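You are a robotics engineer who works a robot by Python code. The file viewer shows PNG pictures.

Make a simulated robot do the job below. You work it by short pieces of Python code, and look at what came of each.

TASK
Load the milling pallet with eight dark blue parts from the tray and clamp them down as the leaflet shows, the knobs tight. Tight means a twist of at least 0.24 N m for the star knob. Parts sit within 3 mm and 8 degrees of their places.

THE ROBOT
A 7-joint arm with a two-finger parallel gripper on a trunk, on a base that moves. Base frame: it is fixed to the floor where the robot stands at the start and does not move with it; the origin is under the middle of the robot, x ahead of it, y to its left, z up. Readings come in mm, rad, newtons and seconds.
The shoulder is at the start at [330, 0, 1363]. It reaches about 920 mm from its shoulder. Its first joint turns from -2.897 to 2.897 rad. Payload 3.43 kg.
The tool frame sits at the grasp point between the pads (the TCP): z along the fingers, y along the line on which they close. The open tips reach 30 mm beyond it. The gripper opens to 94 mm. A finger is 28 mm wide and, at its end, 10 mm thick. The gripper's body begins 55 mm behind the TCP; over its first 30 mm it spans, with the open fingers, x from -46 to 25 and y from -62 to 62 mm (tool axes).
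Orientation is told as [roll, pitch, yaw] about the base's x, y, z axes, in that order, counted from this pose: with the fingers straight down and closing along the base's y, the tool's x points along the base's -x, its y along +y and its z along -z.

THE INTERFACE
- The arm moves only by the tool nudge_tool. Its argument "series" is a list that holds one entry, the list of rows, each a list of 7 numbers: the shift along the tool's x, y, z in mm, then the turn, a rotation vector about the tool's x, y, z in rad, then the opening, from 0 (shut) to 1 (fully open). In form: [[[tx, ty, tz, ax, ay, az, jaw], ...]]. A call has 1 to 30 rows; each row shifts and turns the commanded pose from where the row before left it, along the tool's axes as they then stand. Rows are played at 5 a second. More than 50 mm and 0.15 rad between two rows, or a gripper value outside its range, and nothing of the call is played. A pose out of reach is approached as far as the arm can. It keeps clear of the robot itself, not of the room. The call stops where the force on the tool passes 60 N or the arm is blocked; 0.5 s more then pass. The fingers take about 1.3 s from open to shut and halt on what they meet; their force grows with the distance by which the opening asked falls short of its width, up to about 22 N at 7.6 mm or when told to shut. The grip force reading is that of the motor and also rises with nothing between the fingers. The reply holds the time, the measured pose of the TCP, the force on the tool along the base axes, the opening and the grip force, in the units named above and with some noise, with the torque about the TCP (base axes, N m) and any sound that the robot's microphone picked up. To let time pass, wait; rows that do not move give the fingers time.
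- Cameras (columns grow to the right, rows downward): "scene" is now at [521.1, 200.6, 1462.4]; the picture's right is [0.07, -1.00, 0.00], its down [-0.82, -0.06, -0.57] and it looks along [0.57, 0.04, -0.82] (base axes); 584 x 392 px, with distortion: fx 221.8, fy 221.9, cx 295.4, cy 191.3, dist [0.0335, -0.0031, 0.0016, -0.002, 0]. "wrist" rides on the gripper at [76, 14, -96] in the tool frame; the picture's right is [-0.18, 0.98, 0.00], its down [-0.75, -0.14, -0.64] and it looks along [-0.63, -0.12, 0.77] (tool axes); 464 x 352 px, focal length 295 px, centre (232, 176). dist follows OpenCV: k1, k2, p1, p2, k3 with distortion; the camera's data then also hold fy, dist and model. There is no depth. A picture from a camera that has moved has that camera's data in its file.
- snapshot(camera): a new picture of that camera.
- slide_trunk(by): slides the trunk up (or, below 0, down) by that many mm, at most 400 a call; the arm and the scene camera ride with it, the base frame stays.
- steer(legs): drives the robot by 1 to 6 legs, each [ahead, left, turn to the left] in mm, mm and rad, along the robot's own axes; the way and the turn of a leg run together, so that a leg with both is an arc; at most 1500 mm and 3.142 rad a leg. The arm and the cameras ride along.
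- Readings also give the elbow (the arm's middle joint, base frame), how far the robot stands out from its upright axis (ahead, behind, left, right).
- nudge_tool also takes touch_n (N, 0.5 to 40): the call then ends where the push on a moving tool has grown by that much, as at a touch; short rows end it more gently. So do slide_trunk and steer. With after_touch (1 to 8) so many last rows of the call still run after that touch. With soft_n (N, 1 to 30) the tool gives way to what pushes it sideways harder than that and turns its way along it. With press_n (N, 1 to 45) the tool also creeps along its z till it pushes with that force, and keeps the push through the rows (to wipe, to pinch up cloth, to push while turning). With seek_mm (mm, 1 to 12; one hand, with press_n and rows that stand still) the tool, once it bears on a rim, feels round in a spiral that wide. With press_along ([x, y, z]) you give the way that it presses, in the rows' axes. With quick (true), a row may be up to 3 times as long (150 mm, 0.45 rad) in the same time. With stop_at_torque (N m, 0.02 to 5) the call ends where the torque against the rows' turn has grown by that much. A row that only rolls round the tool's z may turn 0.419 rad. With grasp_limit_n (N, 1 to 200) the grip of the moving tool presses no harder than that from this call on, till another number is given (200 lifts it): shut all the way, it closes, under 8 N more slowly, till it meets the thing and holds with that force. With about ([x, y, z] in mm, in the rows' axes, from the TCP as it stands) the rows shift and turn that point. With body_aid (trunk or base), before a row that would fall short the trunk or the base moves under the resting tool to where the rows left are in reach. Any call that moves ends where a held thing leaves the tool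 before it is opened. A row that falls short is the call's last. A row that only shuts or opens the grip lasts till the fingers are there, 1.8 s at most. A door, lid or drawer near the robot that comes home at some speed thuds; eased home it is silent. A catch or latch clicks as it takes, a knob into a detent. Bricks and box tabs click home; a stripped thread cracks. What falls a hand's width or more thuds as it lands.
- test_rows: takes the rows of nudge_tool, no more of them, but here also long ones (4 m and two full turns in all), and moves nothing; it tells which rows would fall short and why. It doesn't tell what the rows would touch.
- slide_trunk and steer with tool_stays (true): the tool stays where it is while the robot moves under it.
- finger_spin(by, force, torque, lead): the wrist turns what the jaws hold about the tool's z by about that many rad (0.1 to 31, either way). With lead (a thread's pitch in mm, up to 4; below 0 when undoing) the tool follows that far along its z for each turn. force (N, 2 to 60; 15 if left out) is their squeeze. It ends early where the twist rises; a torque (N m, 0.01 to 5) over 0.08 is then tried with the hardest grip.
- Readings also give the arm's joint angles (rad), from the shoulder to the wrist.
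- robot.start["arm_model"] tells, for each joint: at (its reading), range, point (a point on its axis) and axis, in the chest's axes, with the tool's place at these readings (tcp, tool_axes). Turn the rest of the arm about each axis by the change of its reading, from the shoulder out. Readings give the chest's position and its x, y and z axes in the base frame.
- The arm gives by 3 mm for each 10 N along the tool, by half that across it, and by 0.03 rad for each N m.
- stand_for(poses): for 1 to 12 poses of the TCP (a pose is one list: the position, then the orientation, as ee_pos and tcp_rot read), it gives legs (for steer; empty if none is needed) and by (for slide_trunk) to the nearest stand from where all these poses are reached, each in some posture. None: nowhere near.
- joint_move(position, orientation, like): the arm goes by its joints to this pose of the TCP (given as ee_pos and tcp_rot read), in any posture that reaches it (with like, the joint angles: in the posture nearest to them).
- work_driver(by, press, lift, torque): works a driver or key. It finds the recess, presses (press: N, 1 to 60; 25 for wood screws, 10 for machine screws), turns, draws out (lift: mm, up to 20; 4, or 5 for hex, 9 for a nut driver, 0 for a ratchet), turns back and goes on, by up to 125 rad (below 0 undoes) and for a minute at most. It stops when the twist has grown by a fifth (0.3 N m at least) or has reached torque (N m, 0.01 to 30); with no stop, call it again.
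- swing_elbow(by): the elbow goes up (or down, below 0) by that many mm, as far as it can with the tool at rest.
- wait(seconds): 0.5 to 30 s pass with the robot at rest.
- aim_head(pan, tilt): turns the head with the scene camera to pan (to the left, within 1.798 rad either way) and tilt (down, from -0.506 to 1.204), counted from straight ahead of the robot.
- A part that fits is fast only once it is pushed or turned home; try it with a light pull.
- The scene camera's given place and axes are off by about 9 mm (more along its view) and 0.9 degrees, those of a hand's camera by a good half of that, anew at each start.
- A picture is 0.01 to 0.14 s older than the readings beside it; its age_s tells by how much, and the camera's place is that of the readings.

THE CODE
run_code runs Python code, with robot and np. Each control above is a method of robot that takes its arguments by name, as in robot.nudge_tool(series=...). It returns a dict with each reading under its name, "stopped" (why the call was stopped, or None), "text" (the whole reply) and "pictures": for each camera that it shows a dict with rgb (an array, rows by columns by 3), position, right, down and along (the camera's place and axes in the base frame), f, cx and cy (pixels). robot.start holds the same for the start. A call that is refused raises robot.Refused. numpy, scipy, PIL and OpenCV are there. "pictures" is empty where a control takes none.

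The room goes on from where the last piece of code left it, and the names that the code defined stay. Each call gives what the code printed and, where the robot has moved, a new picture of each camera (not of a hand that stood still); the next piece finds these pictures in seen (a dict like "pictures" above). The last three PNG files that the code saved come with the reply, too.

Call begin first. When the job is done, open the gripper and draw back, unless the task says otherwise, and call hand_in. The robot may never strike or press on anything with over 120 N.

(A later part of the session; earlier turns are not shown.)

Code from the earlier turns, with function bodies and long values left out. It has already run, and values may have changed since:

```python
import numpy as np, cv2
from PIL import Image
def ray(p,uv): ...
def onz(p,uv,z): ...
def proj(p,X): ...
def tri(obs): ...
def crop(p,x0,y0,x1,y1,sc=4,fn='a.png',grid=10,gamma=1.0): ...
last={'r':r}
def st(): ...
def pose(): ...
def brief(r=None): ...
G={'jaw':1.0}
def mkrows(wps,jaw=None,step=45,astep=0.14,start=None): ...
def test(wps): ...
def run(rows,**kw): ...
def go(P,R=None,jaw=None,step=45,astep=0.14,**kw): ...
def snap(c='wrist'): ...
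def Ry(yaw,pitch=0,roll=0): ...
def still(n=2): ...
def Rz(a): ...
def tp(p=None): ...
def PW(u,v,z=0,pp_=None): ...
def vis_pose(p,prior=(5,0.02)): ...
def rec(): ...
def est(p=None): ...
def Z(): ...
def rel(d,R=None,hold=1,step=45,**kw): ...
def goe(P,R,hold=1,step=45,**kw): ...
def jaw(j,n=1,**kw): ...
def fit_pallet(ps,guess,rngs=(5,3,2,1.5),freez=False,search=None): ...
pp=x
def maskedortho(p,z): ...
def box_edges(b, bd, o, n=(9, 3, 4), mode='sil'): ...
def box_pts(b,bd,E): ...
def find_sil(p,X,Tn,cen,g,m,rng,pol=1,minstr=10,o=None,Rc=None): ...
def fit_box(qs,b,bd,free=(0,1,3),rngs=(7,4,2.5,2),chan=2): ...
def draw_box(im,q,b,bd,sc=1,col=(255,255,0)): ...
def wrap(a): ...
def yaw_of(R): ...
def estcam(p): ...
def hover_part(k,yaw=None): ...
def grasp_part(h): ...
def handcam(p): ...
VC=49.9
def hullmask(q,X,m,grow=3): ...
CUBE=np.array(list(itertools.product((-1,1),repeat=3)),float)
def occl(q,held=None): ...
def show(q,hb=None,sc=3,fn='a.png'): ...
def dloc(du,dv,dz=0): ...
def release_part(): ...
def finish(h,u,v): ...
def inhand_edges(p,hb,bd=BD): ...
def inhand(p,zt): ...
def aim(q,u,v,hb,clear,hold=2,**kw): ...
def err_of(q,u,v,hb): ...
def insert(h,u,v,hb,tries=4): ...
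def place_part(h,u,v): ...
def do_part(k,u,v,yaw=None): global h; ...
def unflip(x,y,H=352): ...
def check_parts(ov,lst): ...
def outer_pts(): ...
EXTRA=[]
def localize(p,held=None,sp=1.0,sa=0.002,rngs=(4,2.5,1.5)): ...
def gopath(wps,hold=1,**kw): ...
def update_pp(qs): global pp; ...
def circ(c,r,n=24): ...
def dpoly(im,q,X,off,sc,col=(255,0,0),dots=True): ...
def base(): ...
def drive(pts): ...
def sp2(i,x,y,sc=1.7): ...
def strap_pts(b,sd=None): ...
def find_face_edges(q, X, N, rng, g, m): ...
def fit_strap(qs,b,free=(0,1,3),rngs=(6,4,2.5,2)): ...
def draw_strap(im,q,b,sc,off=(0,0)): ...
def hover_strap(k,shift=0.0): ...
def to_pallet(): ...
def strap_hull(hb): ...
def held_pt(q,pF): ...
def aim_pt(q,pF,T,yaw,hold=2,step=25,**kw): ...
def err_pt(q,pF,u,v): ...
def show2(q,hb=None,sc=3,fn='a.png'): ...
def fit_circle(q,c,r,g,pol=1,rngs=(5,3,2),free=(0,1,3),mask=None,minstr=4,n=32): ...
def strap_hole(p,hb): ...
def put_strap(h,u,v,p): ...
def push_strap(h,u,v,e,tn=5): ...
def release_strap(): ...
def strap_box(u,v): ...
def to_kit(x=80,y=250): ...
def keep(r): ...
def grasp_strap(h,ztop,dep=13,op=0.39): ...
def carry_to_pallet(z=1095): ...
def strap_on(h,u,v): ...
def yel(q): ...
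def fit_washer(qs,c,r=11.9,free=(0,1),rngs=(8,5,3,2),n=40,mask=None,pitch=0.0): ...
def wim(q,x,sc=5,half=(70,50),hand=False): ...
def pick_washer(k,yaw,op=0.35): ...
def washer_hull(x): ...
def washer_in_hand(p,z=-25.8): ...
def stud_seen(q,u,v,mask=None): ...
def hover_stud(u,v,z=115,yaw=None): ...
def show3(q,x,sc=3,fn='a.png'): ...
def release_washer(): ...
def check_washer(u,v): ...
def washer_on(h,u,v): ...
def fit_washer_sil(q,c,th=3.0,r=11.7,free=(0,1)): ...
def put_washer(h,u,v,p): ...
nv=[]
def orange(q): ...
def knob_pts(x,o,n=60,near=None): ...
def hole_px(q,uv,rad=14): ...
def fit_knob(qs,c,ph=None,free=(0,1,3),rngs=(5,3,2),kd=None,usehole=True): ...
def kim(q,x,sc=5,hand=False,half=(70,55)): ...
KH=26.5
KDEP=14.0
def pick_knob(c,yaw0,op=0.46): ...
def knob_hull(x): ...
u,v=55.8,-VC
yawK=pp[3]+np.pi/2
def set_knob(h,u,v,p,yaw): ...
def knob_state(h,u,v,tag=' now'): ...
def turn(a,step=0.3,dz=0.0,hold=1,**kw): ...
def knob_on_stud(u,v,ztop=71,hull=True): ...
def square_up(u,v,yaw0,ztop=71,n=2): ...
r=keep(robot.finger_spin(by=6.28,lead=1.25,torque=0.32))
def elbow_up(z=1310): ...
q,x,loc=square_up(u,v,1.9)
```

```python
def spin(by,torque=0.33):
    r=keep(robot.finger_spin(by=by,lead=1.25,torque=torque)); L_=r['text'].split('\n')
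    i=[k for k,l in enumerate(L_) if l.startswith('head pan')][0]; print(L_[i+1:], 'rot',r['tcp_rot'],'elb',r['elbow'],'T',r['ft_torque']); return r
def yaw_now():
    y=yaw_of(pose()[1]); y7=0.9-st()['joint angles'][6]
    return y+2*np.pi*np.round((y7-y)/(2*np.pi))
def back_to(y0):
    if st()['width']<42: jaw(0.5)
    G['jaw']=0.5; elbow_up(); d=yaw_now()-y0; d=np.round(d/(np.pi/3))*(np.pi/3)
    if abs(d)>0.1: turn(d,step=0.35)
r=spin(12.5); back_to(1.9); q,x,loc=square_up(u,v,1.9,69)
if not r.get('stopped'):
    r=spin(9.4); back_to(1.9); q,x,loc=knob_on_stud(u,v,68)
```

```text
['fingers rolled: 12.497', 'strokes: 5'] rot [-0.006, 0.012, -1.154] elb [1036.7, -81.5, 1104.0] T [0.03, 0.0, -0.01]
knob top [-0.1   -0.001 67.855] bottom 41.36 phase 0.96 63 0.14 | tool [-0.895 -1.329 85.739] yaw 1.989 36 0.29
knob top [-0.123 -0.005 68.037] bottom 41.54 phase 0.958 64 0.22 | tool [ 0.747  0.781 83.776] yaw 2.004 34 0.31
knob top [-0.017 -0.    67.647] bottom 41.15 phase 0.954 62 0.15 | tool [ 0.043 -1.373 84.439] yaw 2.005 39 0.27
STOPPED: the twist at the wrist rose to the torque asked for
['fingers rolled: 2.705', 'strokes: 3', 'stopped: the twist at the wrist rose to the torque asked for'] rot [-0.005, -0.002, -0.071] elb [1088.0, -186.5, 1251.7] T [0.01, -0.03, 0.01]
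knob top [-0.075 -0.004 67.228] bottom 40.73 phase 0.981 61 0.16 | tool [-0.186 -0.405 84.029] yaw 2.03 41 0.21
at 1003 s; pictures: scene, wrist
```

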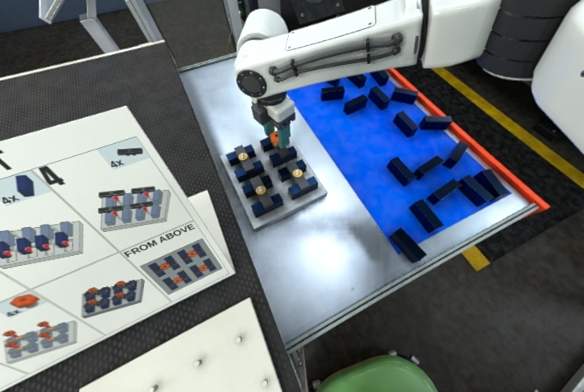

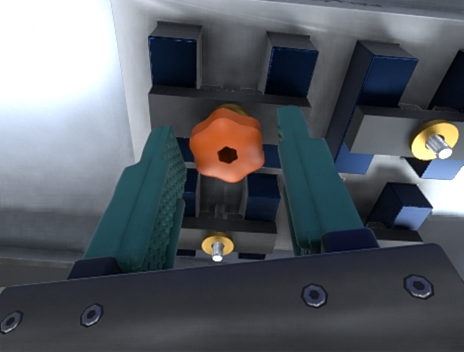

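```python
def tz(n=3):
    return np.mean([still(1)['ft_torque'][2] for i in range(n)])
def prove(u,v,target=0.33,maxturn=0.7,step=0.025):
    q,x0,loc=knob_on_stud(u,v,67.5); t0=tz(4)
    jaw(0.0); still(2); print('grip',st()['width'],st()['wrist_force'],'t0',round(t0,3),'closed',round(tz()-t0,3)); log=[]; a=0
    while a<maxturn:
        run([[0,0,0,0,0,step,0.0],Z()]); a+=step; t=tz(2)-t0; log.append((round(a,3),round(t,2),st()['width']))
        if t>=target or st()['width']>33.3: break
    tend=tz(4)-t0; print(log,'end',round(tend,3),st()['wrist_force'])
    jaw(0.5); still(2); q,x1,loc=knob_on_stud(u,v,67.5); print('knob turned by',round(wrap(6*(x0[3]-x1[3]))/6,3))
    return tend
prove(u,v);
```

```text
knob top [-0.047 -0.002 67.301] bottom 40.8 phase 0.98 61 0.14 | tool [-0.157 -0.4   84.09 ] yaw 2.03 40 0.2
grip 30.7 [1.2, 0.9, 0.6] t0 0.002 closed -0.059
[(0.025, np.float64(0.26), 30.5), (0.05, np.float64(0.33), 30.5), (0.075, np.float64(0.35), 30.5)] end 0.302 [4.6, 2.3, -0.3]
knob top [-0.09   0.002 67.755] bottom 41.25 phase 0.944 62 0.33 | tool [ 0.052  0.769 84.146] yaw 1.964 30 0.21
knob turned by 0.036
at 1014 s; pictures: scene, wrist
```

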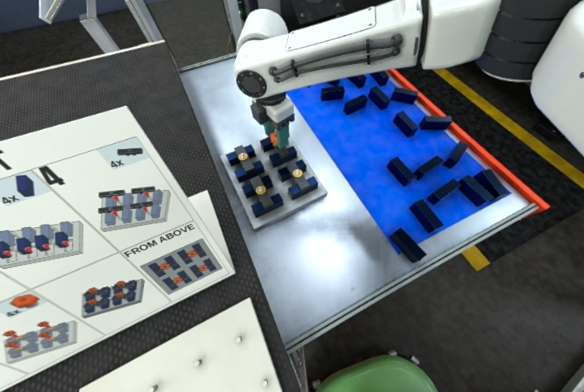

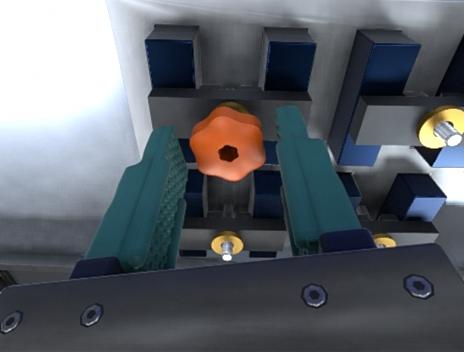

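```python
def knob_box(u,v): return np.array([PW(u+a*19,v+b*19,54+14*c) for a,b,c in CUBE])
def leave_knob(u,v):
    G['jaw']=0.5; rel([0,0,25],step=10,hold=0); rel([0,0,40],hold=1); EXTRA.append(knob_box(u,v))
leave_knob(u,v)
pg=tri([(nv[0],(246,138)),(nv[1],(203.5,128))]); print('peg',pg, np.arctan2(pg[0][1]-400.9,pg[0][0]-864), np.hypot(pg[0][1]-400.9,pg[0][0]-864))
to_kit(70,300); elbow_up()
h=pick_knob([864,400.9,1034.8],0.246); Image.fromarray(np.hstack([h['im'],h['im2']])).save('a.png')
```

```text
peg (array([ 889.732,  412.901, 1017.723]), [array([0.1, 0.3]), array([ 0.1, -0.3])]) 0.4363945739918209 28.39284952873851
base [71.9, 313.6, 0.006] tcp [840.1, 344.2, 1129.0] w 46.6
hover [ 863.529  400.945 1034.8      0.241] 61 0.12 yaw 0.24131701917521542
second [ 864.89   400.923 1034.8      0.245] [-0.283  0.287] -0.001 61 0.27
second [ 863.51   401.621 1034.8      0.239] [-0.104  0.225] -0.008 61 0.47
grip 30.3 22.2 [0.5, 0.0, 1.8] zt -15.009627289470927
t 1038.9 pos [866.0, 401.0, 1071.8] rot [0.0, 0.002, 0.241] F [-0.1, -0.3, -0.8] T [-0.02, 0.02, -0.02] w 30.3 g 22.0 q [0.714, 1.463, -1.819, 2.065, 1.356, -1.408, 1.147] elb [705.8, 104.7, 1338.4]
in hand [ -0.487   0.168 -15.01    1.042] 39 0.32
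free z [  1.323  -0.237 -18.406   1.043] 45 0.22
at 1039 s; pictures: scene, wrist, a.png
```

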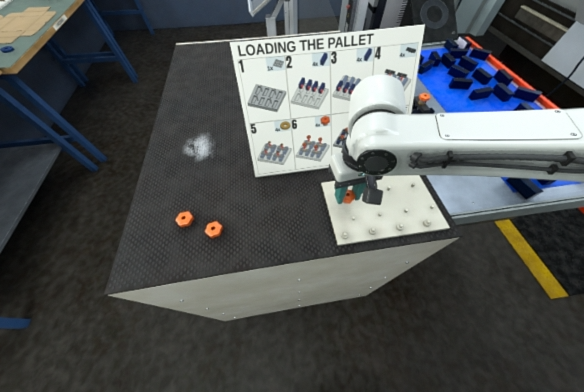

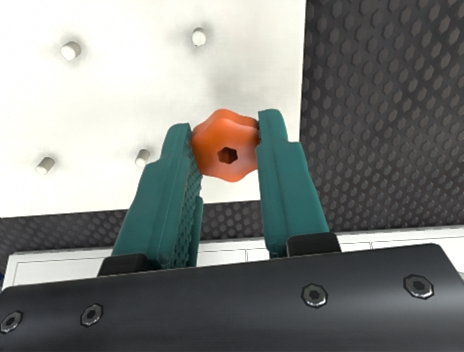

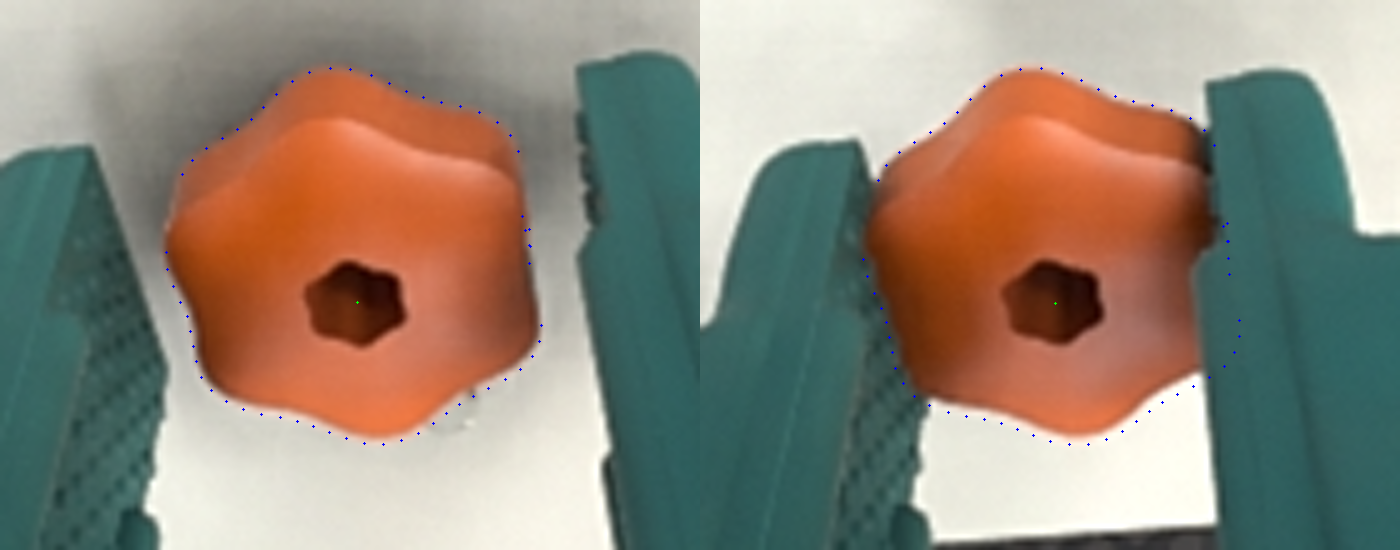

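```python
def start_knob(h,u,v):
    rel([0,0,1100-est()[0][2]],step=12); carry_to_pallet(1100); elbow_up()
    p=hover_stud(u,v,135,yawK)
    if not 28<st()['width']<36: raise RuntimeError('empty')
    e=set_knob(h,u,v,p,yawK)
    if e[2]>51.5: raise RuntimeError('on the stud tip')
    keep(robot.nudge_tool(series=[[Z()]*6],press_n=4)); e=knob_state(h,u,v,'press')
    r=turn(1.6,press_n=4); e=knob_state(h,u,v,'cw'); print(r['elbow'])
    return e
u,v=55.8,VC; e=start_knob(h,u,v); show2(h['end'],None,2);
```

```text
base [420.6, -58.5, 0.004] tcp [1298.9, -126.2, 1098.5] w 30.3
 low [ 0.812  0.354 56.95 ] 25 0.23 [0.128 0.03  0.048] [0.001 0.003 1.773]
 low [ 0.431  0.697 56.814] 26 0.24 [-0.81  -0.14  -0.296] [0.002 0.003 1.773]
 low [ 0.139  0.309 55.101] 27 0.19 [ 0.374  0.517 -1.522] [-0.002 -0.003  1.774]
STOPPED: stopped in row 8: the force on the tool changed by as much as was asked; the commanded pos
 now [ 0.224  0.028 46.165] 26 0.19 yaw 1.773 F [-0.2, -0.6, -2.4] T [-0.08, -0.03, -0.01] w 30.3 q7 -0.508
press [ 0.233  0.01  46.115] 26 0.24 yaw 1.773 F [-0.1, -3.3, 3.2] T [-0.07, 0.0, 0.01] w 30.3 q7 -0.508
cw [ 0.485 -0.571 45.469] 18 0.28 yaw 0.177 F [0.0, -2.9, 2.5] T [-0.14, -0.01, 0.1] w 30.3 q7 1.047
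[1095.7, -114.4, 1252.7]
at 1061 s; pictures: scene, wrist, a.png
```

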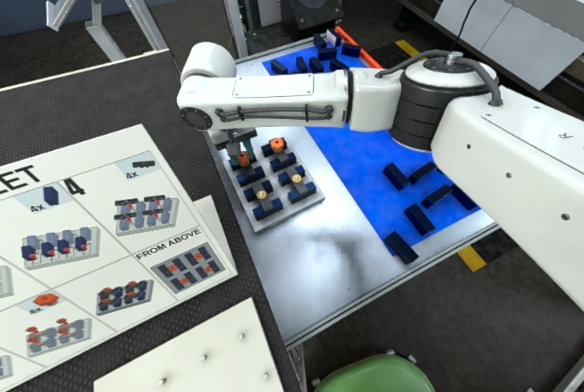

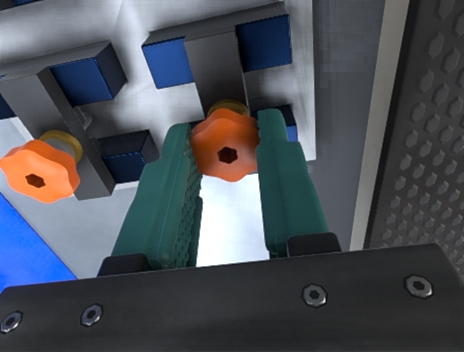

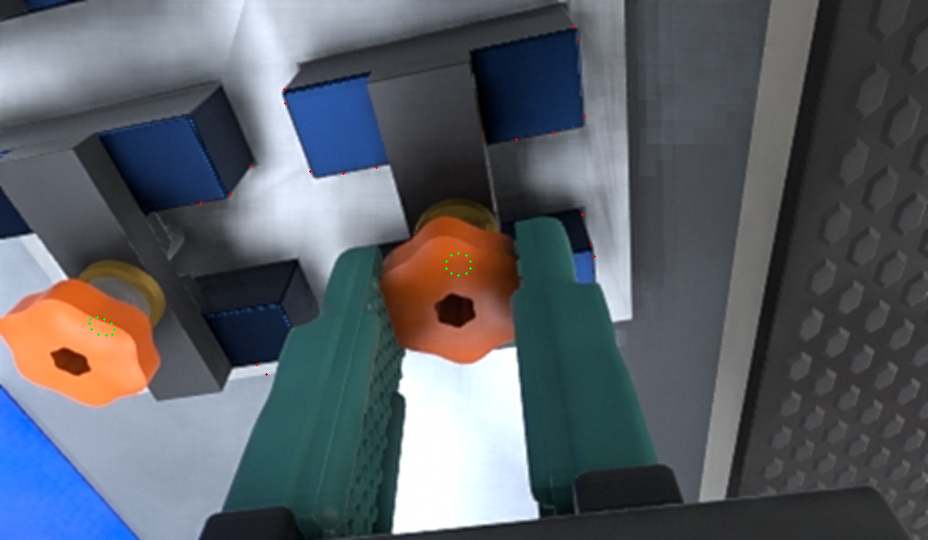

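```python
def screw_down(u,v,y0):
    jaw(0.5); still(1); back_to(y0); q,x,loc=square_up(u,v,y0,72)
    for i in range(4):
        z0=loc[2]; r=spin(9.4); back_to(y0)
        q,x,loc=square_up(u,v,y0,max(67.3,z0-1.9),n=1)
        if r.get('stopped'): break
    return r,loc
r,loc=screw_down(u,v,2.8); brief()
```

```text
knob top [-0.028 -0.13  71.946] bottom 45.45 phase 0.188 62 0.19 | tool [ 0.454  0.831 85.626] yaw -2.961 34 0.22
knob top [ 0.161  0.049 72.392] bottom 45.89 phase 0.193 62 0.24 | tool [ 0.028 -0.552 88.297] yaw 2.279 26 0.24
knob top [ 0.169  0.054 72.337] bottom 45.84 phase 0.178 61 0.21 | tool [ 0.209  0.954 88.657] yaw 2.285 26 0.21
['fingers rolled: 9.407', 'strokes: 4'] rot [-0.005, -0.006, -0.827] elb [1030.6, -29.6, 1132.2] T [0.02, -0.07, 0.0]
knob top [ 0.113  0.039 70.443] bottom 43.94 phase 0.219 62 0.22 | tool [ 0.11  -1.029 86.626] yaw 2.314 29 0.27
knob top [ 0.073  0.025 70.507] bottom 44.01 phase 0.22 62 0.25 | tool [-0.192 -0.104 86.593] yaw 2.311 30 0.17
['fingers rolled: 9.407', 'strokes: 4'] rot [-0.004, 0.0, -0.812] elb [1032.1, -35.3, 1134.5] T [0.01, -0.03, 0.01]
knob top [ 0.096  0.035 68.532] bottom 42.03 phase 0.24 62 0.22 | tool [ 0.228 -0.689 85.116] yaw 2.329 31 0.24
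knob top [ 0.142  0.052 68.584] bottom 42.08 phase 0.239 62 0.25 | tool [-0.215 -0.053 84.316] yaw 2.329 32 0.22
STOPPED: it turns too hard, or the strokes slip, at about 0.29 N m
['fingers rolled: 4.625', 'strokes: 4', 'stopped: it turns too hard, or the strokes slip, at about 0.29 N m'] rot [0.0, 0.003, 1.983] elb [1096.8, -114.0, 1248.0] T [0.02, 0.02, -0.02]
knob top [-0.041 -0.072 67.289] bottom 40.79 phase 0.932 62 0.23 | tool [ 0.15  -0.373 83.201] yaw 3.03 30 0.2
knob top [-0.044 -0.078 67.297] bottom 40.8 phase 0.931 62 0.22 | tool [ 0.148 -0.375 83.196] yaw 3.03 30 0.21
t 1175.6 pos [1304.0, 156.9, 1006.6] rot [0.004, 0.003, 3.03] F [-0.9, -0.8, 0.7] T [0.0, -0.01, 0.01] w 47.4 g 0.1 q [0.246, 1.438, -1.878, 1.473, 1.457, -1.257, -1.756] elb [1115.5, -113.3, 1319.4]
at 1176 s; pictures: scene, wrist
```

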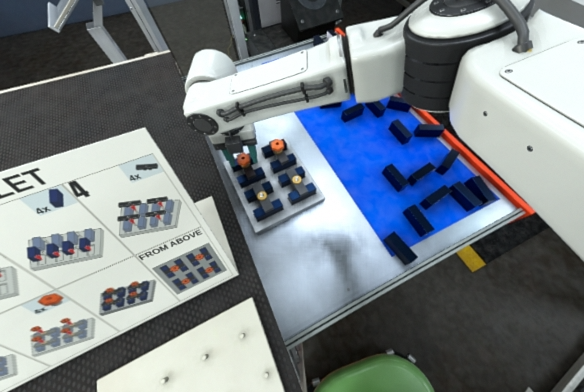

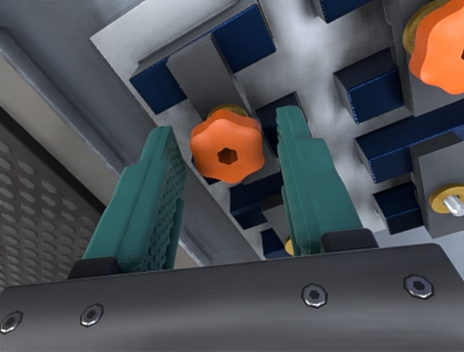

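```python
def prove(u,v,target=0.33,maxturn=0.7,step=0.025):
    q,x0,loc=knob_on_stud(u,v,67.5); t0=tz(4)
    jaw(0.0); still(2); print('grip',st()['width'],st()['wrist_force'],'t0',round(t0,3),'closed',round(tz()-t0,3)); log=[]; a=0; cnt=0
    while a<maxturn:
        run([[0,0,0,0,0,step,0.0],Z()]); a+=step; t=tz(3)-t0; log.append((round(a,3),round(float(t),2),st()['width']))
        cnt=cnt+1 if t>=target else 0
        if cnt>=2 or t>target+0.05 or st()['width']>32.5: break
    tend=tz(5)-t0; print(log,'end',round(tend,3),st()['wrist_force'])
    jaw(0.5); still(2); q,x1,loc=knob_on_stud(u,v,67.5); print('knob turned by',round(wrap(6*(x0[3]-x1[3]))/6,3))
    return tend
prove(u,v);
```

```text
knob top [-0.033 -0.058 67.302] bottom 40.8 phase 0.94 62 0.25 | tool [ 0.149 -0.355 83.184] yaw 3.03 29 0.2
grip 30.5 [-1.0, 0.6, 0.2] t0 -0.003 closed -0.014
[(0.025, 0.14, 30.5), (0.05, 0.12, 30.5), (0.075, 0.13, 30.5), (0.1, 0.17, 30.5), (0.125, 0.11, 30.5), (0.15, 0.11, 30.5), (0.175, 0.12, 30.5), (0.2, 0.11, 30.5), (0.225, 0.14, 30.5), (0.25, 0.15, 30.5), (0.275, 0.12, 30.5), (0.3, 0.14, 30.5), (0.325, 0.15, 30.5), (0.35, 0.14, 30.5), (0.375, 0.13, 30.5), (0.4, 0.14, 30.5), (0.425, 0.15, 30.5), (0.45, 0.14, 30.5), (0.475, 0.14, 30.5), (0.5, 0.13, 30.5), (0.525, 0.15, 30.5), (0.55, 0.15, 30.5), (0.575, 0.18, 30.5), (0.6, 0.13, 30.5), (0.625, 0.15, 30.5), (0.65, 0.16, 30.5), (0.675, 0.16, 30.5), (0.7, 0.19, 30.5)] end 0.109 [-1.3, 1.2, -3.0]
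knob top [ 0.105  0.039 67.408] bottom 40.91 phase 0.25 61 0.24 | tool [-0.376 -0.811 83.886] yaw 2.334 31 0.27
knob turned by -0.357
at 1224 s; pictures: scene, wrist
```

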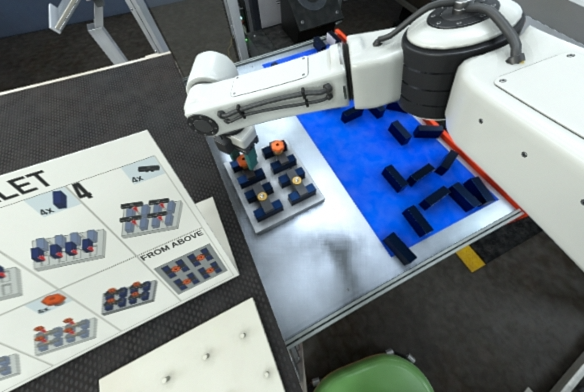

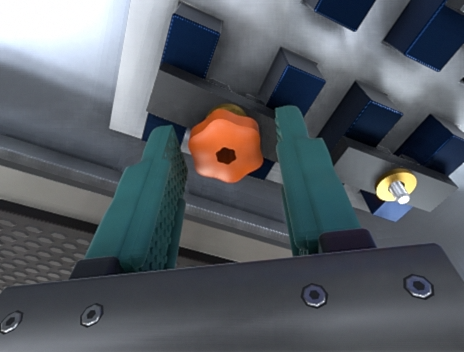

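```python
KNOWN=('t','ee_pos','tcp_rot','wrist_force','mean force','ft_torque','width','grip_force','joint angles','elbow','joints allow','trunk travel','robot x, y','stands out','chest','head pan','stopped','fingers rolled','strokes')
def keep(r):
    if 'ee_pos' in r: last['r']=r
    for l in r.get('text','').split('\n'):
        k=l.split(':')[0]
        if k!='t' and not any(k.startswith(s_) for s_ in KNOWN[1:]): print('NOTE:',l)
    if r.get('stopped'):
        print('STOPPED:',r['stopped'][:90])
        if 'left the tool' in r['stopped']: raise RuntimeError('DROPPED')
    return r
def prove(u,v,target=0.33,maxturn=2.0):
    q,x0,loc=knob_on_stud(u,v,67.5); t0=tz(4)
    jaw(0.0); still(2); print('grip',st()['width'],st()['wrist_force'],'t0',round(t0,3),'closed',round(tz()-t0,3)); log=[]; a=0; cnt=0; t=0.3
    while a<maxturn:
        step=0.1 if t<0.22 else 0.04
        run([[0,0,step*0.2,0,0,step,0.0],Z()]); a+=step; t=tz(3)-t0; log.append((round(a,2),round(float(t),2)))
        cnt=cnt+1 if t>=target else 0
        if cnt>=2 or t>target+0.05 or st()['width']>32.5: break
    tend=tz(5)-t0; print(log,'end',round(tend,3),st()['wrist_force'],st()['width'])
    jaw(0.5); still(2); q,x1,loc=knob_on_stud(u,v,67.5); print('knob turned by (mod 1.047)',round((x0[3]-x1[3])%(np.pi/3),3),'hand',round(a,2))
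    return tend
square_up(u,v,2.6,67.4); prove(u,v);
```

```text
knob top [ 0.099  0.036 67.416] bottom 40.92 phase 0.251 61 0.19 | tool [-0.381 -0.814 83.888] yaw 2.334 31 0.28
knob top [ 0.067  0.026 67.427] bottom 40.93 phase 0.244 61 0.22 | tool [ 0.229  0.229 83.442] yaw 2.343 31 0.26
knob top [ 0.068  0.026 67.423] bottom 40.92 phase 0.244 61 0.22 | tool [ 0.228  0.23  83.433] yaw 2.343 31 0.26
knob top [ 0.067  0.026 67.42 ] bottom 40.92 phase 0.244 61 0.2 | tool [ 0.23   0.23  83.429] yaw 2.343 31 0.27
grip 30.2 [-0.6, -0.3, 1.5] t0 -0.005 closed 0.002
[(0.04, 0.15), (0.14, 0.2), (0.24, 0.18), (0.34, 0.68)] end 0.583 [0.3, -0.9, 0.6] 30.8
knob top [ 0.185  0.004 67.351] bottom 40.85 phase 1.016 62 0.43 | tool [ 0.302  0.474 82.804] yaw 2.002 22 0.15
knob turned by (mod 1.047) 0.276 hand 0.34
at 1237 s; pictures: scene, wrist
```

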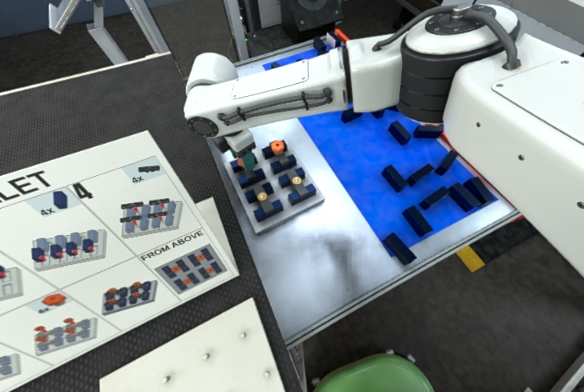

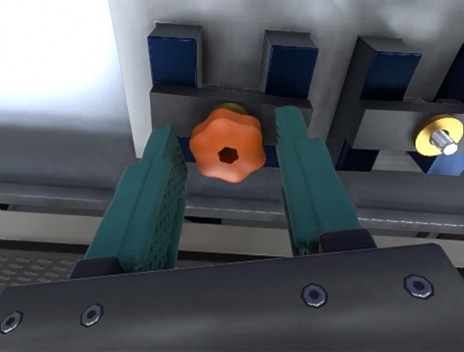

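```python
def prove(u,v,target=0.40,maxturn=2.0):
    q,x0,loc=knob_on_stud(u,v,67.5); t0=tz(4)
    jaw(0.0); still(2); print('grip',st()['width'],st()['wrist_force'],'t0',round(t0,3),'closed',round(tz()-t0,3)); log=[]; a=0; t=0.3
    while a<maxturn:
        step=0.035 if t<0.24 else 0.02
        run([[0,0,step*0.2,0,0,step,0.0],Z()]); a+=step; t=tz(2)-t0; log.append(round(float(t),2))
        if t>=target or st()['width']>32.5: break
    tend=tz(5)-t0; print(log,'end',round(tend,3),st()['wrist_force'],st()['width'])
    jaw(0.5); still(2); q,x1,loc=knob_on_stud(u,v,67.5); print('knob turned by (mod 1.047)',round((x0[3]-x1[3]+0.1)%(np.pi/3)-0.1,3),'hand',round(a,2))
    return tend
leave_knob(u,v)
def onto_knob(u,v,yaw0):
    G['jaw']=0.5; P,_=est(); gopath([((P[0],P[1],max(P[2],PW(0,0,125)[2])),yaw_now()),(PW(u,v,125),yaw0),(PW(u,v,105),yaw0)],hold=2)
    q,x,loc=knob_on_stud(u,v,67.3); yaw=yaw0+wrap(6*(x[3]-yaw0))/6
    run(mkrows([(PW(u,v,104),Ry(yaw))],start=(q['P'],q['R']))+[Z()]*2)
    r=rel([0,0,-20],hold=0,step=4,touch_n=3)
    if r.get('stopped'): raise RuntimeError('touch')
    still(2); return square_up(u,v,yaw,67.3)
u,v=55.8,-VC; onto_knob(u,v,2.0); prove(u,v);
```

```text
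knob top [-0.271 -0.006 67.55 ] bottom 41.05 phase 0.941 62 0.11 | tool [ -0.161   0.976 104.197] yaw 2.001 35 0.2
knob top [ 0.028  0.    66.972] bottom 40.47 phase 0.939 62 0.11 | tool [ 0.585 -1.48  84.714] yaw 1.984 32 0.36
knob top [ 0.049  0.001 67.784] bottom 41.28 phase 0.945 62 0.27 | tool [ 0.481  1.052 82.688] yaw 1.985 29 0.27
knob top [-0.103 -0.002 66.804] bottom 40.3 phase 0.937 62 0.08 | tool [ 0.147 -0.348 83.252] yaw 1.993 34 0.23
knob top [-0.081 -0.002 67.685] bottom 41.18 phase 0.942 62 0.31 | tool [ 0.15   0.255 83.267] yaw 1.993 29 0.18
grip 30.8 [-1.1, 0.0, -0.4] t0 -0.002 closed -0.051
[0.27, 0.34, 0.32, 0.35, 0.36, 0.39, 0.39, 0.43] end 0.374 [-1.0, 0.0, 0.1] 30.6
knob top [ 0.014 -0.002 67.642] bottom 41.14 phase 0.825 63 0.28 | tool [ 0.386 -0.148 83.828] yaw 1.838 30 0.3
knob turned by (mod 1.047) 0.117 hand 0.16
at 1261 s; pictures: scene, wrist
```

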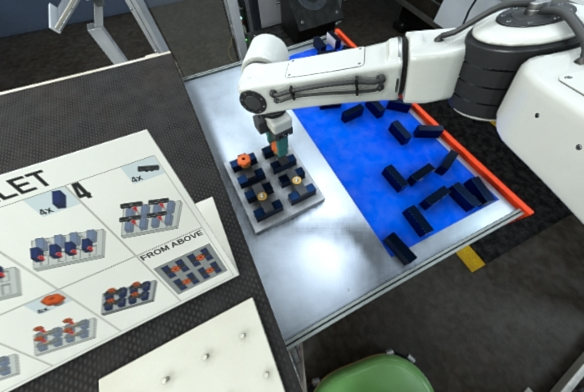

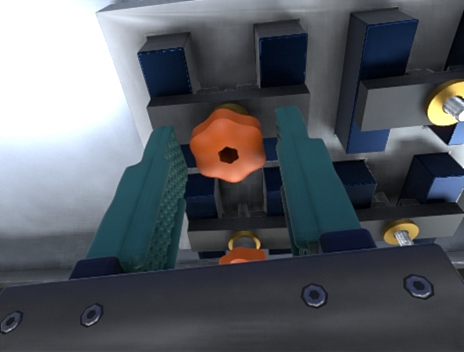

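```python
print(r.keys()); print(r['text'])
G['jaw']=0.5; rel([0,0,25],step=10,hold=0); rel([0,0,20],hold=1)
u,v=55.8,VC; onto_knob(u,v,2.0)
def try_twist(u,v,sgn,target,maxturn=0.15,step=0.012):
    q,x0,loc=knob_on_stud(u,v,67.5); t0=tz(4)
    jaw(0.0); still(2); print('grip',st()['width'],st()['wrist_force'],'closed',round(tz()-t0,3)); log=[]; a=0
    while a<maxturn:
        run([[0,0,0,0,0,sgn*step,0.0],Z()]); a+=step; t=tz(3)-t0; log.append(round(float(t),2))
        if sgn*t>=target or st()['width']>32.5: break
    print(log,'end',round(tz(5)-t0,3),st()['wrist_force'],st()['width'])
    jaw(0.5); still(2); q,x1,loc=knob_on_stud(u,v,67.5); print('knob turned cw by',round(wrap(6*(x0[3]-x1[3]))/6,3),'hand',round(sgn*a,3))
try_twist(u,v,-1,0.26)
```

```text
dict_keys(['stopped', 'text', 't', 'ee_pos', 'tcp_rot', 'wrist_force', 'mean force', 'ft_torque', 'width', 'grip_force', 'joint angles', 'elbow', 'trunk travel left (down, up)', 'robot x, y, heading', 'stands out', 'chest position', 'chest axes', 'head pan, tilt', 'fingers rolled', 'strokes', 'pictures'])
t: 1173.5
ee_pos: [1305.5, 157.0, 1007.1]
tcp_rot: [0.0, 0.003, 1.983]
wrist_force: [-0.1, -0.4, 0.3]
mean force: [-0.33, -0.17, 0.29]
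ft_torque: [0.02, 0.02, -0.02]
width: 47.4
grip_force: 0.0
joint angles: [0.272, 1.21, -1.599, 1.452, 1.213, -1.506, -0.778]
elbow: [1096.8, -114.0, 1248.0]
trunk travel left (down, up): [-575.0, 35.0]
robot x, y, heading: [420.3, -58.4, 0.004]
stands out: [940.0, 450.0, 328.0, 342.0]
chest position: [750.0, -58.5, 1380.4]
chest axes: [[1.0, 0.0067, -0.0002], [-0.0067, 1.0, 0.0], [0.0002, 0.0001, 1.0]]
head pan, tilt: [-0.3, 1.1]
fingers rolled: 4.625
strokes: 4
stopped: it turns too hard, or the strokes slip, at about 0.29 N m
knob top [ 0.143 -0.    67.095] bottom 40.59 phase 1.006 62 0.16 | tool [ -1.024  -0.073 105.367] yaw 1.995 23 0.19
knob top [ 0.191  0.016 66.958] bottom 40.46 phase 1.012 62 0.27 | tool [ 0.945  0.382 83.285] yaw 2.055 23 0.22
knob top [ 0.125  0.01  67.34 ] bottom 40.84 phase 1.016 62 0.3 | tool [-0.076  0.1   82.989] yaw 2.056 20 0.21
knob top [ 0.109  0.009 67.333] bottom 40.83 phase 1.02 62 0.38 | tool [-0.092  0.126 82.938] yaw 2.056 23 0.17
knob top [ 0.103  0.009 67.335] bottom 40.83 phase 1.02 62 0.38 | tool [-0.095  0.118 82.948] yaw 2.056 23 0.18
grip 30.4 [0.8, 1.7, -0.3] closed -0.008
[-0.05, -0.09, -0.11, -0.07, -0.12, -0.08, -0.09, -0.06, -0.05, -0.08, -0.06, -0.09, -0.07] end -0.027 [-2.9, -0.6, 0.0] 30.4
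knob top [ 0.085  0.021 67.297] bottom 40.8 phase 0.114 62 0.21 | tool [ 0.364  0.519 83.261] yaw 2.211 22 0.16
knob turned cw by -0.141 hand -0.156
at 1295 s; pictures: scene, wrist
```

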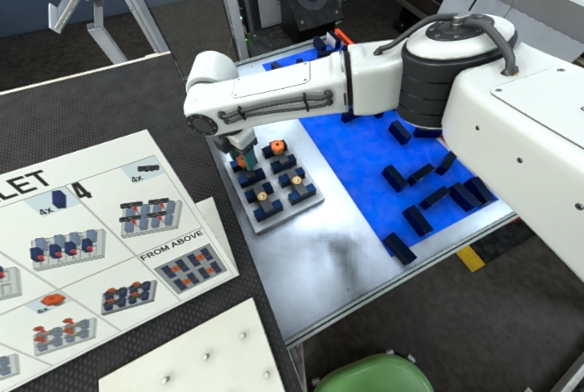

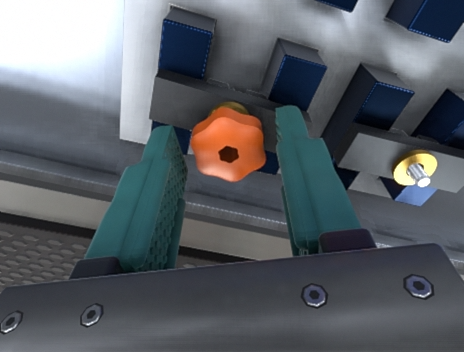

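```python
def sweep(total,step,stop=0.42,n=2,t0=0.0):
    log=[]; a=0; sg=np.sign(total)
    while a<abs(total)-1e-6:
        run([[0,0,sg*step*0.2,0,0,sg*step,0.0],Z()]); a+=step; rs=[still(1) for i in range(n)]
        t=np.mean([r_['ft_torque'][2] for r_ in rs])-t0; F=np.mean([r_['wrist_force'] for r_ in rs],0); log.append((sg*a,t,np.hypot(*F[:2]),F[2],st()['width']))
        if abs(t)>=stop or st()['width']>32.5: break
    return np.array(log)
G['jaw']=0.5; turn(2.094,step=0.35); q,x,loc=square_up(u,v,0.12,67.3); elbow_up()
jaw(0.0); still(2); Lb=sweep(-2.9,0.145); print(Lb.round(2).T); brief()
Lf=sweep(3.3,0.1); print(Lf.round(2).T); brief()
```

```text
knob top [-0.075 -0.243 67.829] bottom 41.33 phase 0.124 62 0.67 | tool [ 0.449  0.693 83.828] yaw 0.115 15 0.36
knob top [-0.059 -0.213 67.725] bottom 41.22 phase 0.129 61 0.69 | tool [-1.208 -0.462 83.255] yaw 0.126 15 0.26
knob top [-0.059 -0.198 67.783] bottom 41.28 phase 0.097 62 0.6 | tool [ 0.198  0.911 83.395] yaw 0.131 16 0.31
[[-0.14 -0.29 -0.43 -0.58 -0.72 -0.87 -1.01 -1.16 -1.3  -1.45 -1.6  -1.74 -1.88 -2.03 -2.17 -2.32 -2.46 -2.61 -2.76 -2.9 ]
 [-0.11 -0.12 -0.05 -0.1  -0.08 -0.11 -0.14 -0.08 -0.11 -0.08 -0.04 -0.08 -0.06 -0.04 -0.06 -0.04 -0.04 -0.06 -0.06 -0.06]
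 [ 2.84  2.77  1.27  1.81  2.73  3.21  3.22  5.08  4.88  5.27  5.54  7.42  7.58  7.98  7.14  7.74  7.59  5.67  7.28  5.73]
 [-0.7   0.6  -1.45 -3.3  -1.1  -0.5  -1.1   0.3  -2.6  -0.3  -0.4   0.   -0.3   0.   -0.45 -0.55  0.55 -0.25  0.4  -0.05]
 [30.7  30.7  30.7  30.7  30.7  30.7  30.7  30.7  30.7  30.7  30.7  30.7  30.7  30.7  30.7  30.7  30.7  30.7  30.7  30.7 ]]
t 1325.8 pos [1303.9, 156.1, 1008.4] rot [0.002, -0.001, 3.029] F [-5.0, -2.6, -0.3] T [0.13, 0.22, -0.06] w 30.7 g 21.9 q [0.234, 1.468, -1.911, 1.468, 1.499, -1.225, -1.759] elb [1116.7, -107.3, 1332.4]
[[ 0.1   0.2   0.3   0.4   0.5   0.6   0.7   0.8   0.9   1.    1.1   1.2   1.3   1.4   1.5   1.6   1.7   1.8   1.9   2.    2.1   2.2   2.3   2.4   2.5   2.6
   2.7   2.8   2.9   3.    3.1   3.2 ]
 [ 0.06  0.06  0.06  0.08  0.07  0.06  0.08  0.04  0.07  0.1   0.09  0.07  0.12  0.12  0.08  0.11  0.16  0.1   0.12  0.12  0.15  0.11  0.12  0.15  0.17  0.16
   0.17  0.18  0.14  0.2   0.38  0.62]
 [ 5.02  6.58  6.04  7.78  4.85  6.58  5.7   4.84  4.79  4.77  5.43  6.12  4.4   3.5   5.2   2.21  1.54  4.55  2.77  2.04  1.68  1.85  1.15  2.34  2.01  2.45
   1.5   1.62  2.54  1.79  1.55  0.39]
 [-0.2   0.3   0.95 -0.2   0.   -2.35 -0.4  -2.6  -3.65 -2.45  0.15 -0.45 -0.65 -0.55 -0.05 -0.1   0.45 -2.35 -0.85 -0.6   0.25  0.55 -2.8  -2.8  -0.55 -0.15
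   0.05  0.15 -3.35 -0.25 -3.4  -2.45]
 [30.7  30.7  30.7  30.5  30.5  30.5  30.5  30.5  30.5  30.5  30.5  30.5  30.5  30.5  30.5  30.5  30.5  30.5  30.5  30.5  30.5  30.5  30.5  30.5  30.5  30.5
  30.5  30.5  30.5  30.5  30.5  31.5 ]]
t 1362.6 pos [1307.3, 157.1, 1009.2] rot [-0.002, 0.002, -0.149] F [-0.5, -0.6, -2.1] T [0.02, 0.0, 0.62] w 31.5 g 22.5 q [0.257, 1.377, -1.805, 1.457, 1.398, -1.323, 1.403] elb [1113.5, -114.6, 1302.5]
at 1363 s; pictures: scene, wrist
```

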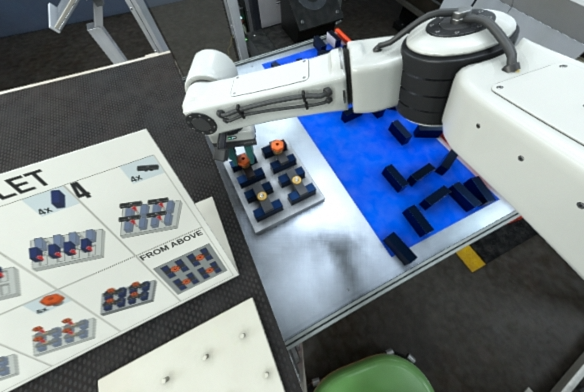

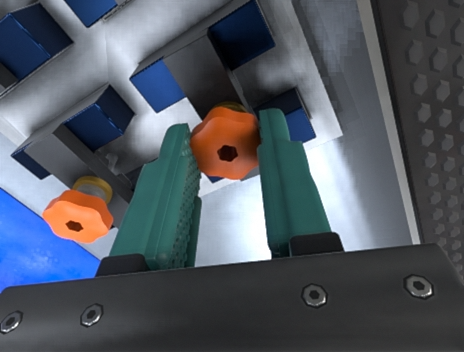

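```python
jaw(0.5); still(2); q,x,loc=knob_on_stud(u,v,67.3); ph2=x[3]
rel([0,0,25],step=10,hold=0); rel([0,0,30],hold=1); G['jaw']=1.0
gopath([(PW(55,-20,150),pp[3]+1.0)])
sv=[]
for P,R in [(PW(56,-20,120),Ry(pp[3]+np.pi/2,-0.75)),(PW(56,-120,110),Ry(pp[3]+np.pi/2,-0.75))]:
    t=test([(P,R)]); print(t)
    if 'every' not in t: continue
    go(P,R,step=25,astep=0.1); still(3); sv.append(localize(snap(),sp=2)); brief()
ims=[]
for q,(u_,v_) in zip(sv,[(55.8,VC),(55.8,-VC)]):
    c=proj(q,PW(u_,v_,45)).astype(int); print(c); x0,y0=max(0,c[0]-90),max(0,c[1]-45); ims.append(crop(q,x0,y0,x0+180,y0+100,7,None,gamma=0.7))
Image.fromarray(np.vstack(ims)).save('a.png')
```

```text
knob top [ 0.062  0.095 67.949] bottom 41.45 phase 0.982 63 0.58 | tool [ 0.065  0.168 84.744] yaw -0.168 23 0.31
every row is in reach
t 1373.3 pos [1318.7, 87.2, 1045.1] rot [-0.003, -0.744, 1.78] F [0.8, -1.1, -0.1] T [0.0, 0.02, 0.02] w 94.0 g 0.1 q [0.611, 1.187, -1.499, 1.422, 1.826, -1.187, -1.103] elb [1058.9, -223.2, 1245.9]
every row is in reach
t 1375.2 pos [1340.9, -8.9, 1035.2] rot [-0.001, -0.753, 1.779] F [0.0, -0.4, 0.8] T [0.01, -0.02, 0.01] w 94.0 g 0.1 q [0.686, 1.196, -1.44, 1.255, 1.899, -1.339, -1.314] elb [1043.1, -247.9, 1240.0]
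[230  81]
[232  92]
at 1375 s; pictures: scene, wrist, a.png
```

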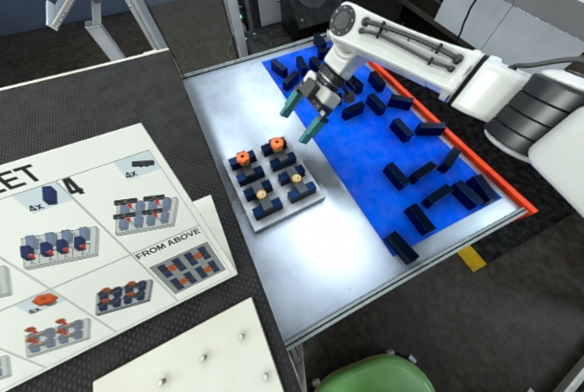

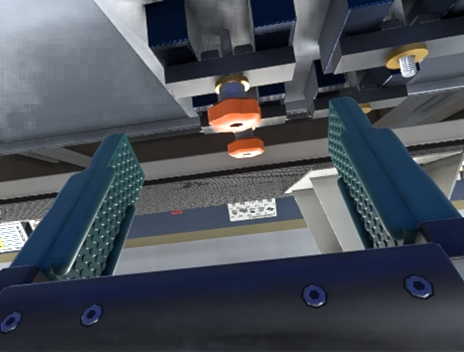

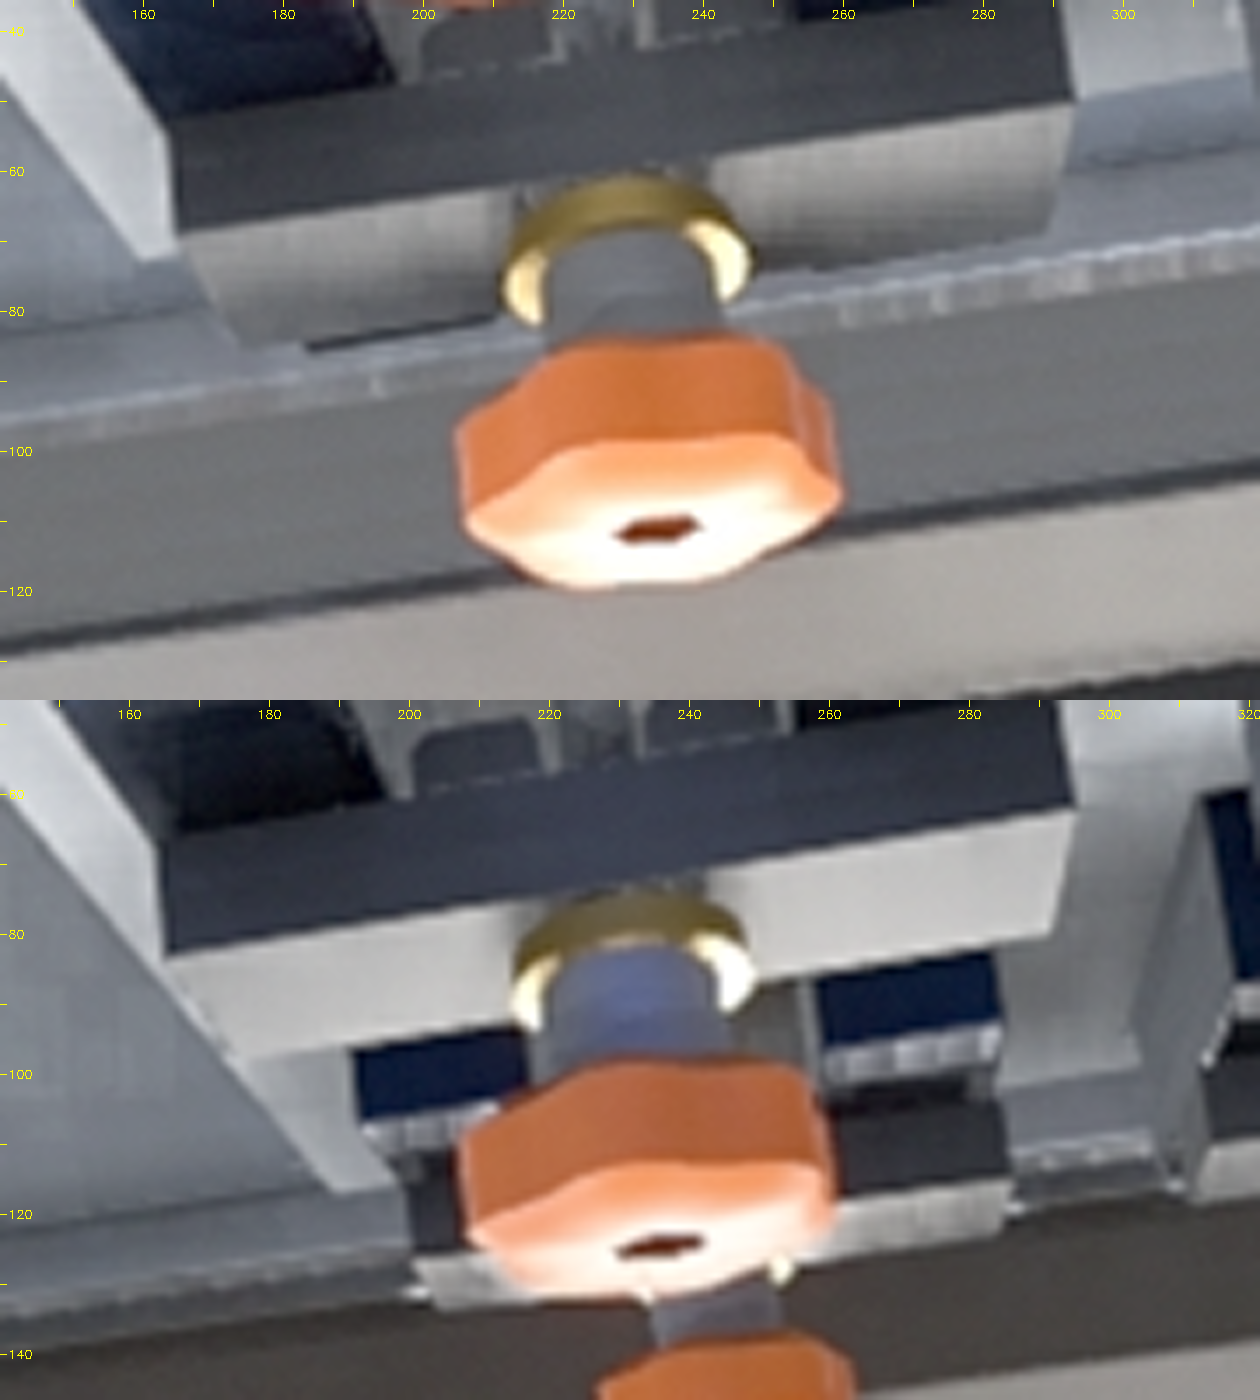

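```python
go(PW(0,-100,160),Ry(1.0),step=28,astep=0.1); to_kit(70,560); elbow_up()
G['jaw']=0.9; gopath([((790,720,1110),0.2)],hold=2); q=estcam(snap())
def find_knobs(q,z):
    im=q['rgb'].astype(int); m=((im[...,0]-im[...,1]>55)&(im[...,0]-im[...,2]>80)).astype(np.uint8)
    n,lab,stt,cen=cv2.connectedComponentsWithStats(m); out=[]
    for i in range(1,n):
        if stt[i,4]>300: out.append(onz(q,cen[i],z-5))
    return out
KK=find_knobs(q,1027); print(KK)
```

```text
base [56.6, 555.1, 0.011] tcp [831.9, 593.5, 1131.1] w 94.0
[array([ 794.436,  702.345, 1022.   ]), array([ 820.548,  772.025, 1022.   ])]
at 1389 s; pictures: scene, wrist
```

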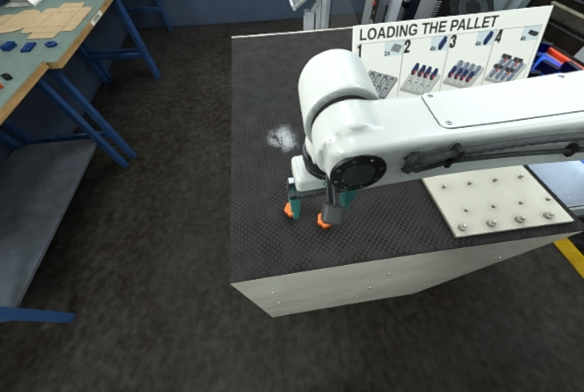

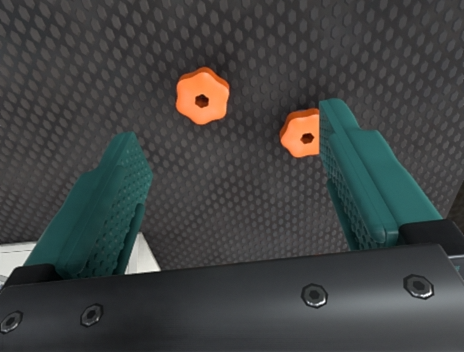

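```python
k3=onz(q,(202,101),1026.8); k4=onz(q,(307,138),1026.8); print(k3,k4)
h=pick_knob(k3,0.2); Image.fromarray(np.hstack([h['im'],h['im2']])).save('a.png')
def bring_along():
    rel([0,0,1075-est()[0][2]],step=10); b=base(); gopath([((830,b[1]+80,1075),0.2)]); drive([(70,290,0.0)])
bring_along()
u,v=-55.8,-VC; e=start_knob(h,u,v); show2(h['end'],None,2,'b.png');
```

```text
[ 795.9    702.675 1026.8  ] [ 821.69   775.472 1026.8  ]
hover [ 794.721  702.59  1026.8      0.921] 61 0.42 yaw -0.12581968983323888
second [ 795.735  701.483 1026.8      0.916] [ 0.297 -0.403] -0.008 62 0.46
second [ 794.485  702.48  1026.8      0.914] [-1.675 -0.718] -0.012 56 0.39
second [ 795.882  702.429 1026.8      0.916] [0.231 0.28 ] -0.009 62 0.32
grip 30.5 22.0 [0.5, 0.3, 0.4] zt -15.970359058426538
t 1403.1 pos [795.8, 701.5, 1062.9] rot [-0.002, 0.002, -0.122] F [0.0, -0.2, 0.0] T [0.02, -0.02, 0.0] w 30.5 g 22.1 q [0.648, 1.435, -1.805, 2.22, 1.323, -1.471, 1.733] elb [708.8, 371.8, 1310.5]
in hand [  0.615  -0.01  -15.97    0.012] 49 0.28
free z [  0.245   0.077 -15.358   0.011] 49 0.24
base [71.7, 290.4, -0.001] tcp [842.0, 364.3, 1075.1] w 30.5
base [425.8, -58.8, 0.004] tcp [1305.0, -97.2, 1101.2] w 30.5
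 low [-2.015  0.079 58.067] 49 0.21 [ 0.384 -0.793 -0.825] [-0.004  0.     1.776]
 low [ 0.303 -0.147 56.802] 45 0.18 [ 0.564 -1.168 -0.835] [0.008 0.004 1.777]
STOPPED: stopped in row 9: the force on the tool changed by as much as was asked; the commanded pos
 now [-0.371  0.553 45.006] 42 0.25 yaw 1.777 F [-0.3, 0.9, 2.1] T [0.03, 0.02, 0.02] w 30.5 q7 -0.386
press [-0.359  0.464 44.992] 42 0.23 yaw 1.778 F [-2.9, 2.4, 4.7] T [0.03, -0.03, -0.04] w 30.5 q7 -0.387
cw [ 0.366  0.043 44.759] 40 0.21 yaw 0.178 F [-2.4, 3.3, 3.6] T [0.11, 0.18, 0.04] w 30.5 q7 1.131
[1036.0, -256.6, 1219.6]
at 1429 s; pictures: scene, wrist, a.png, b.png
```

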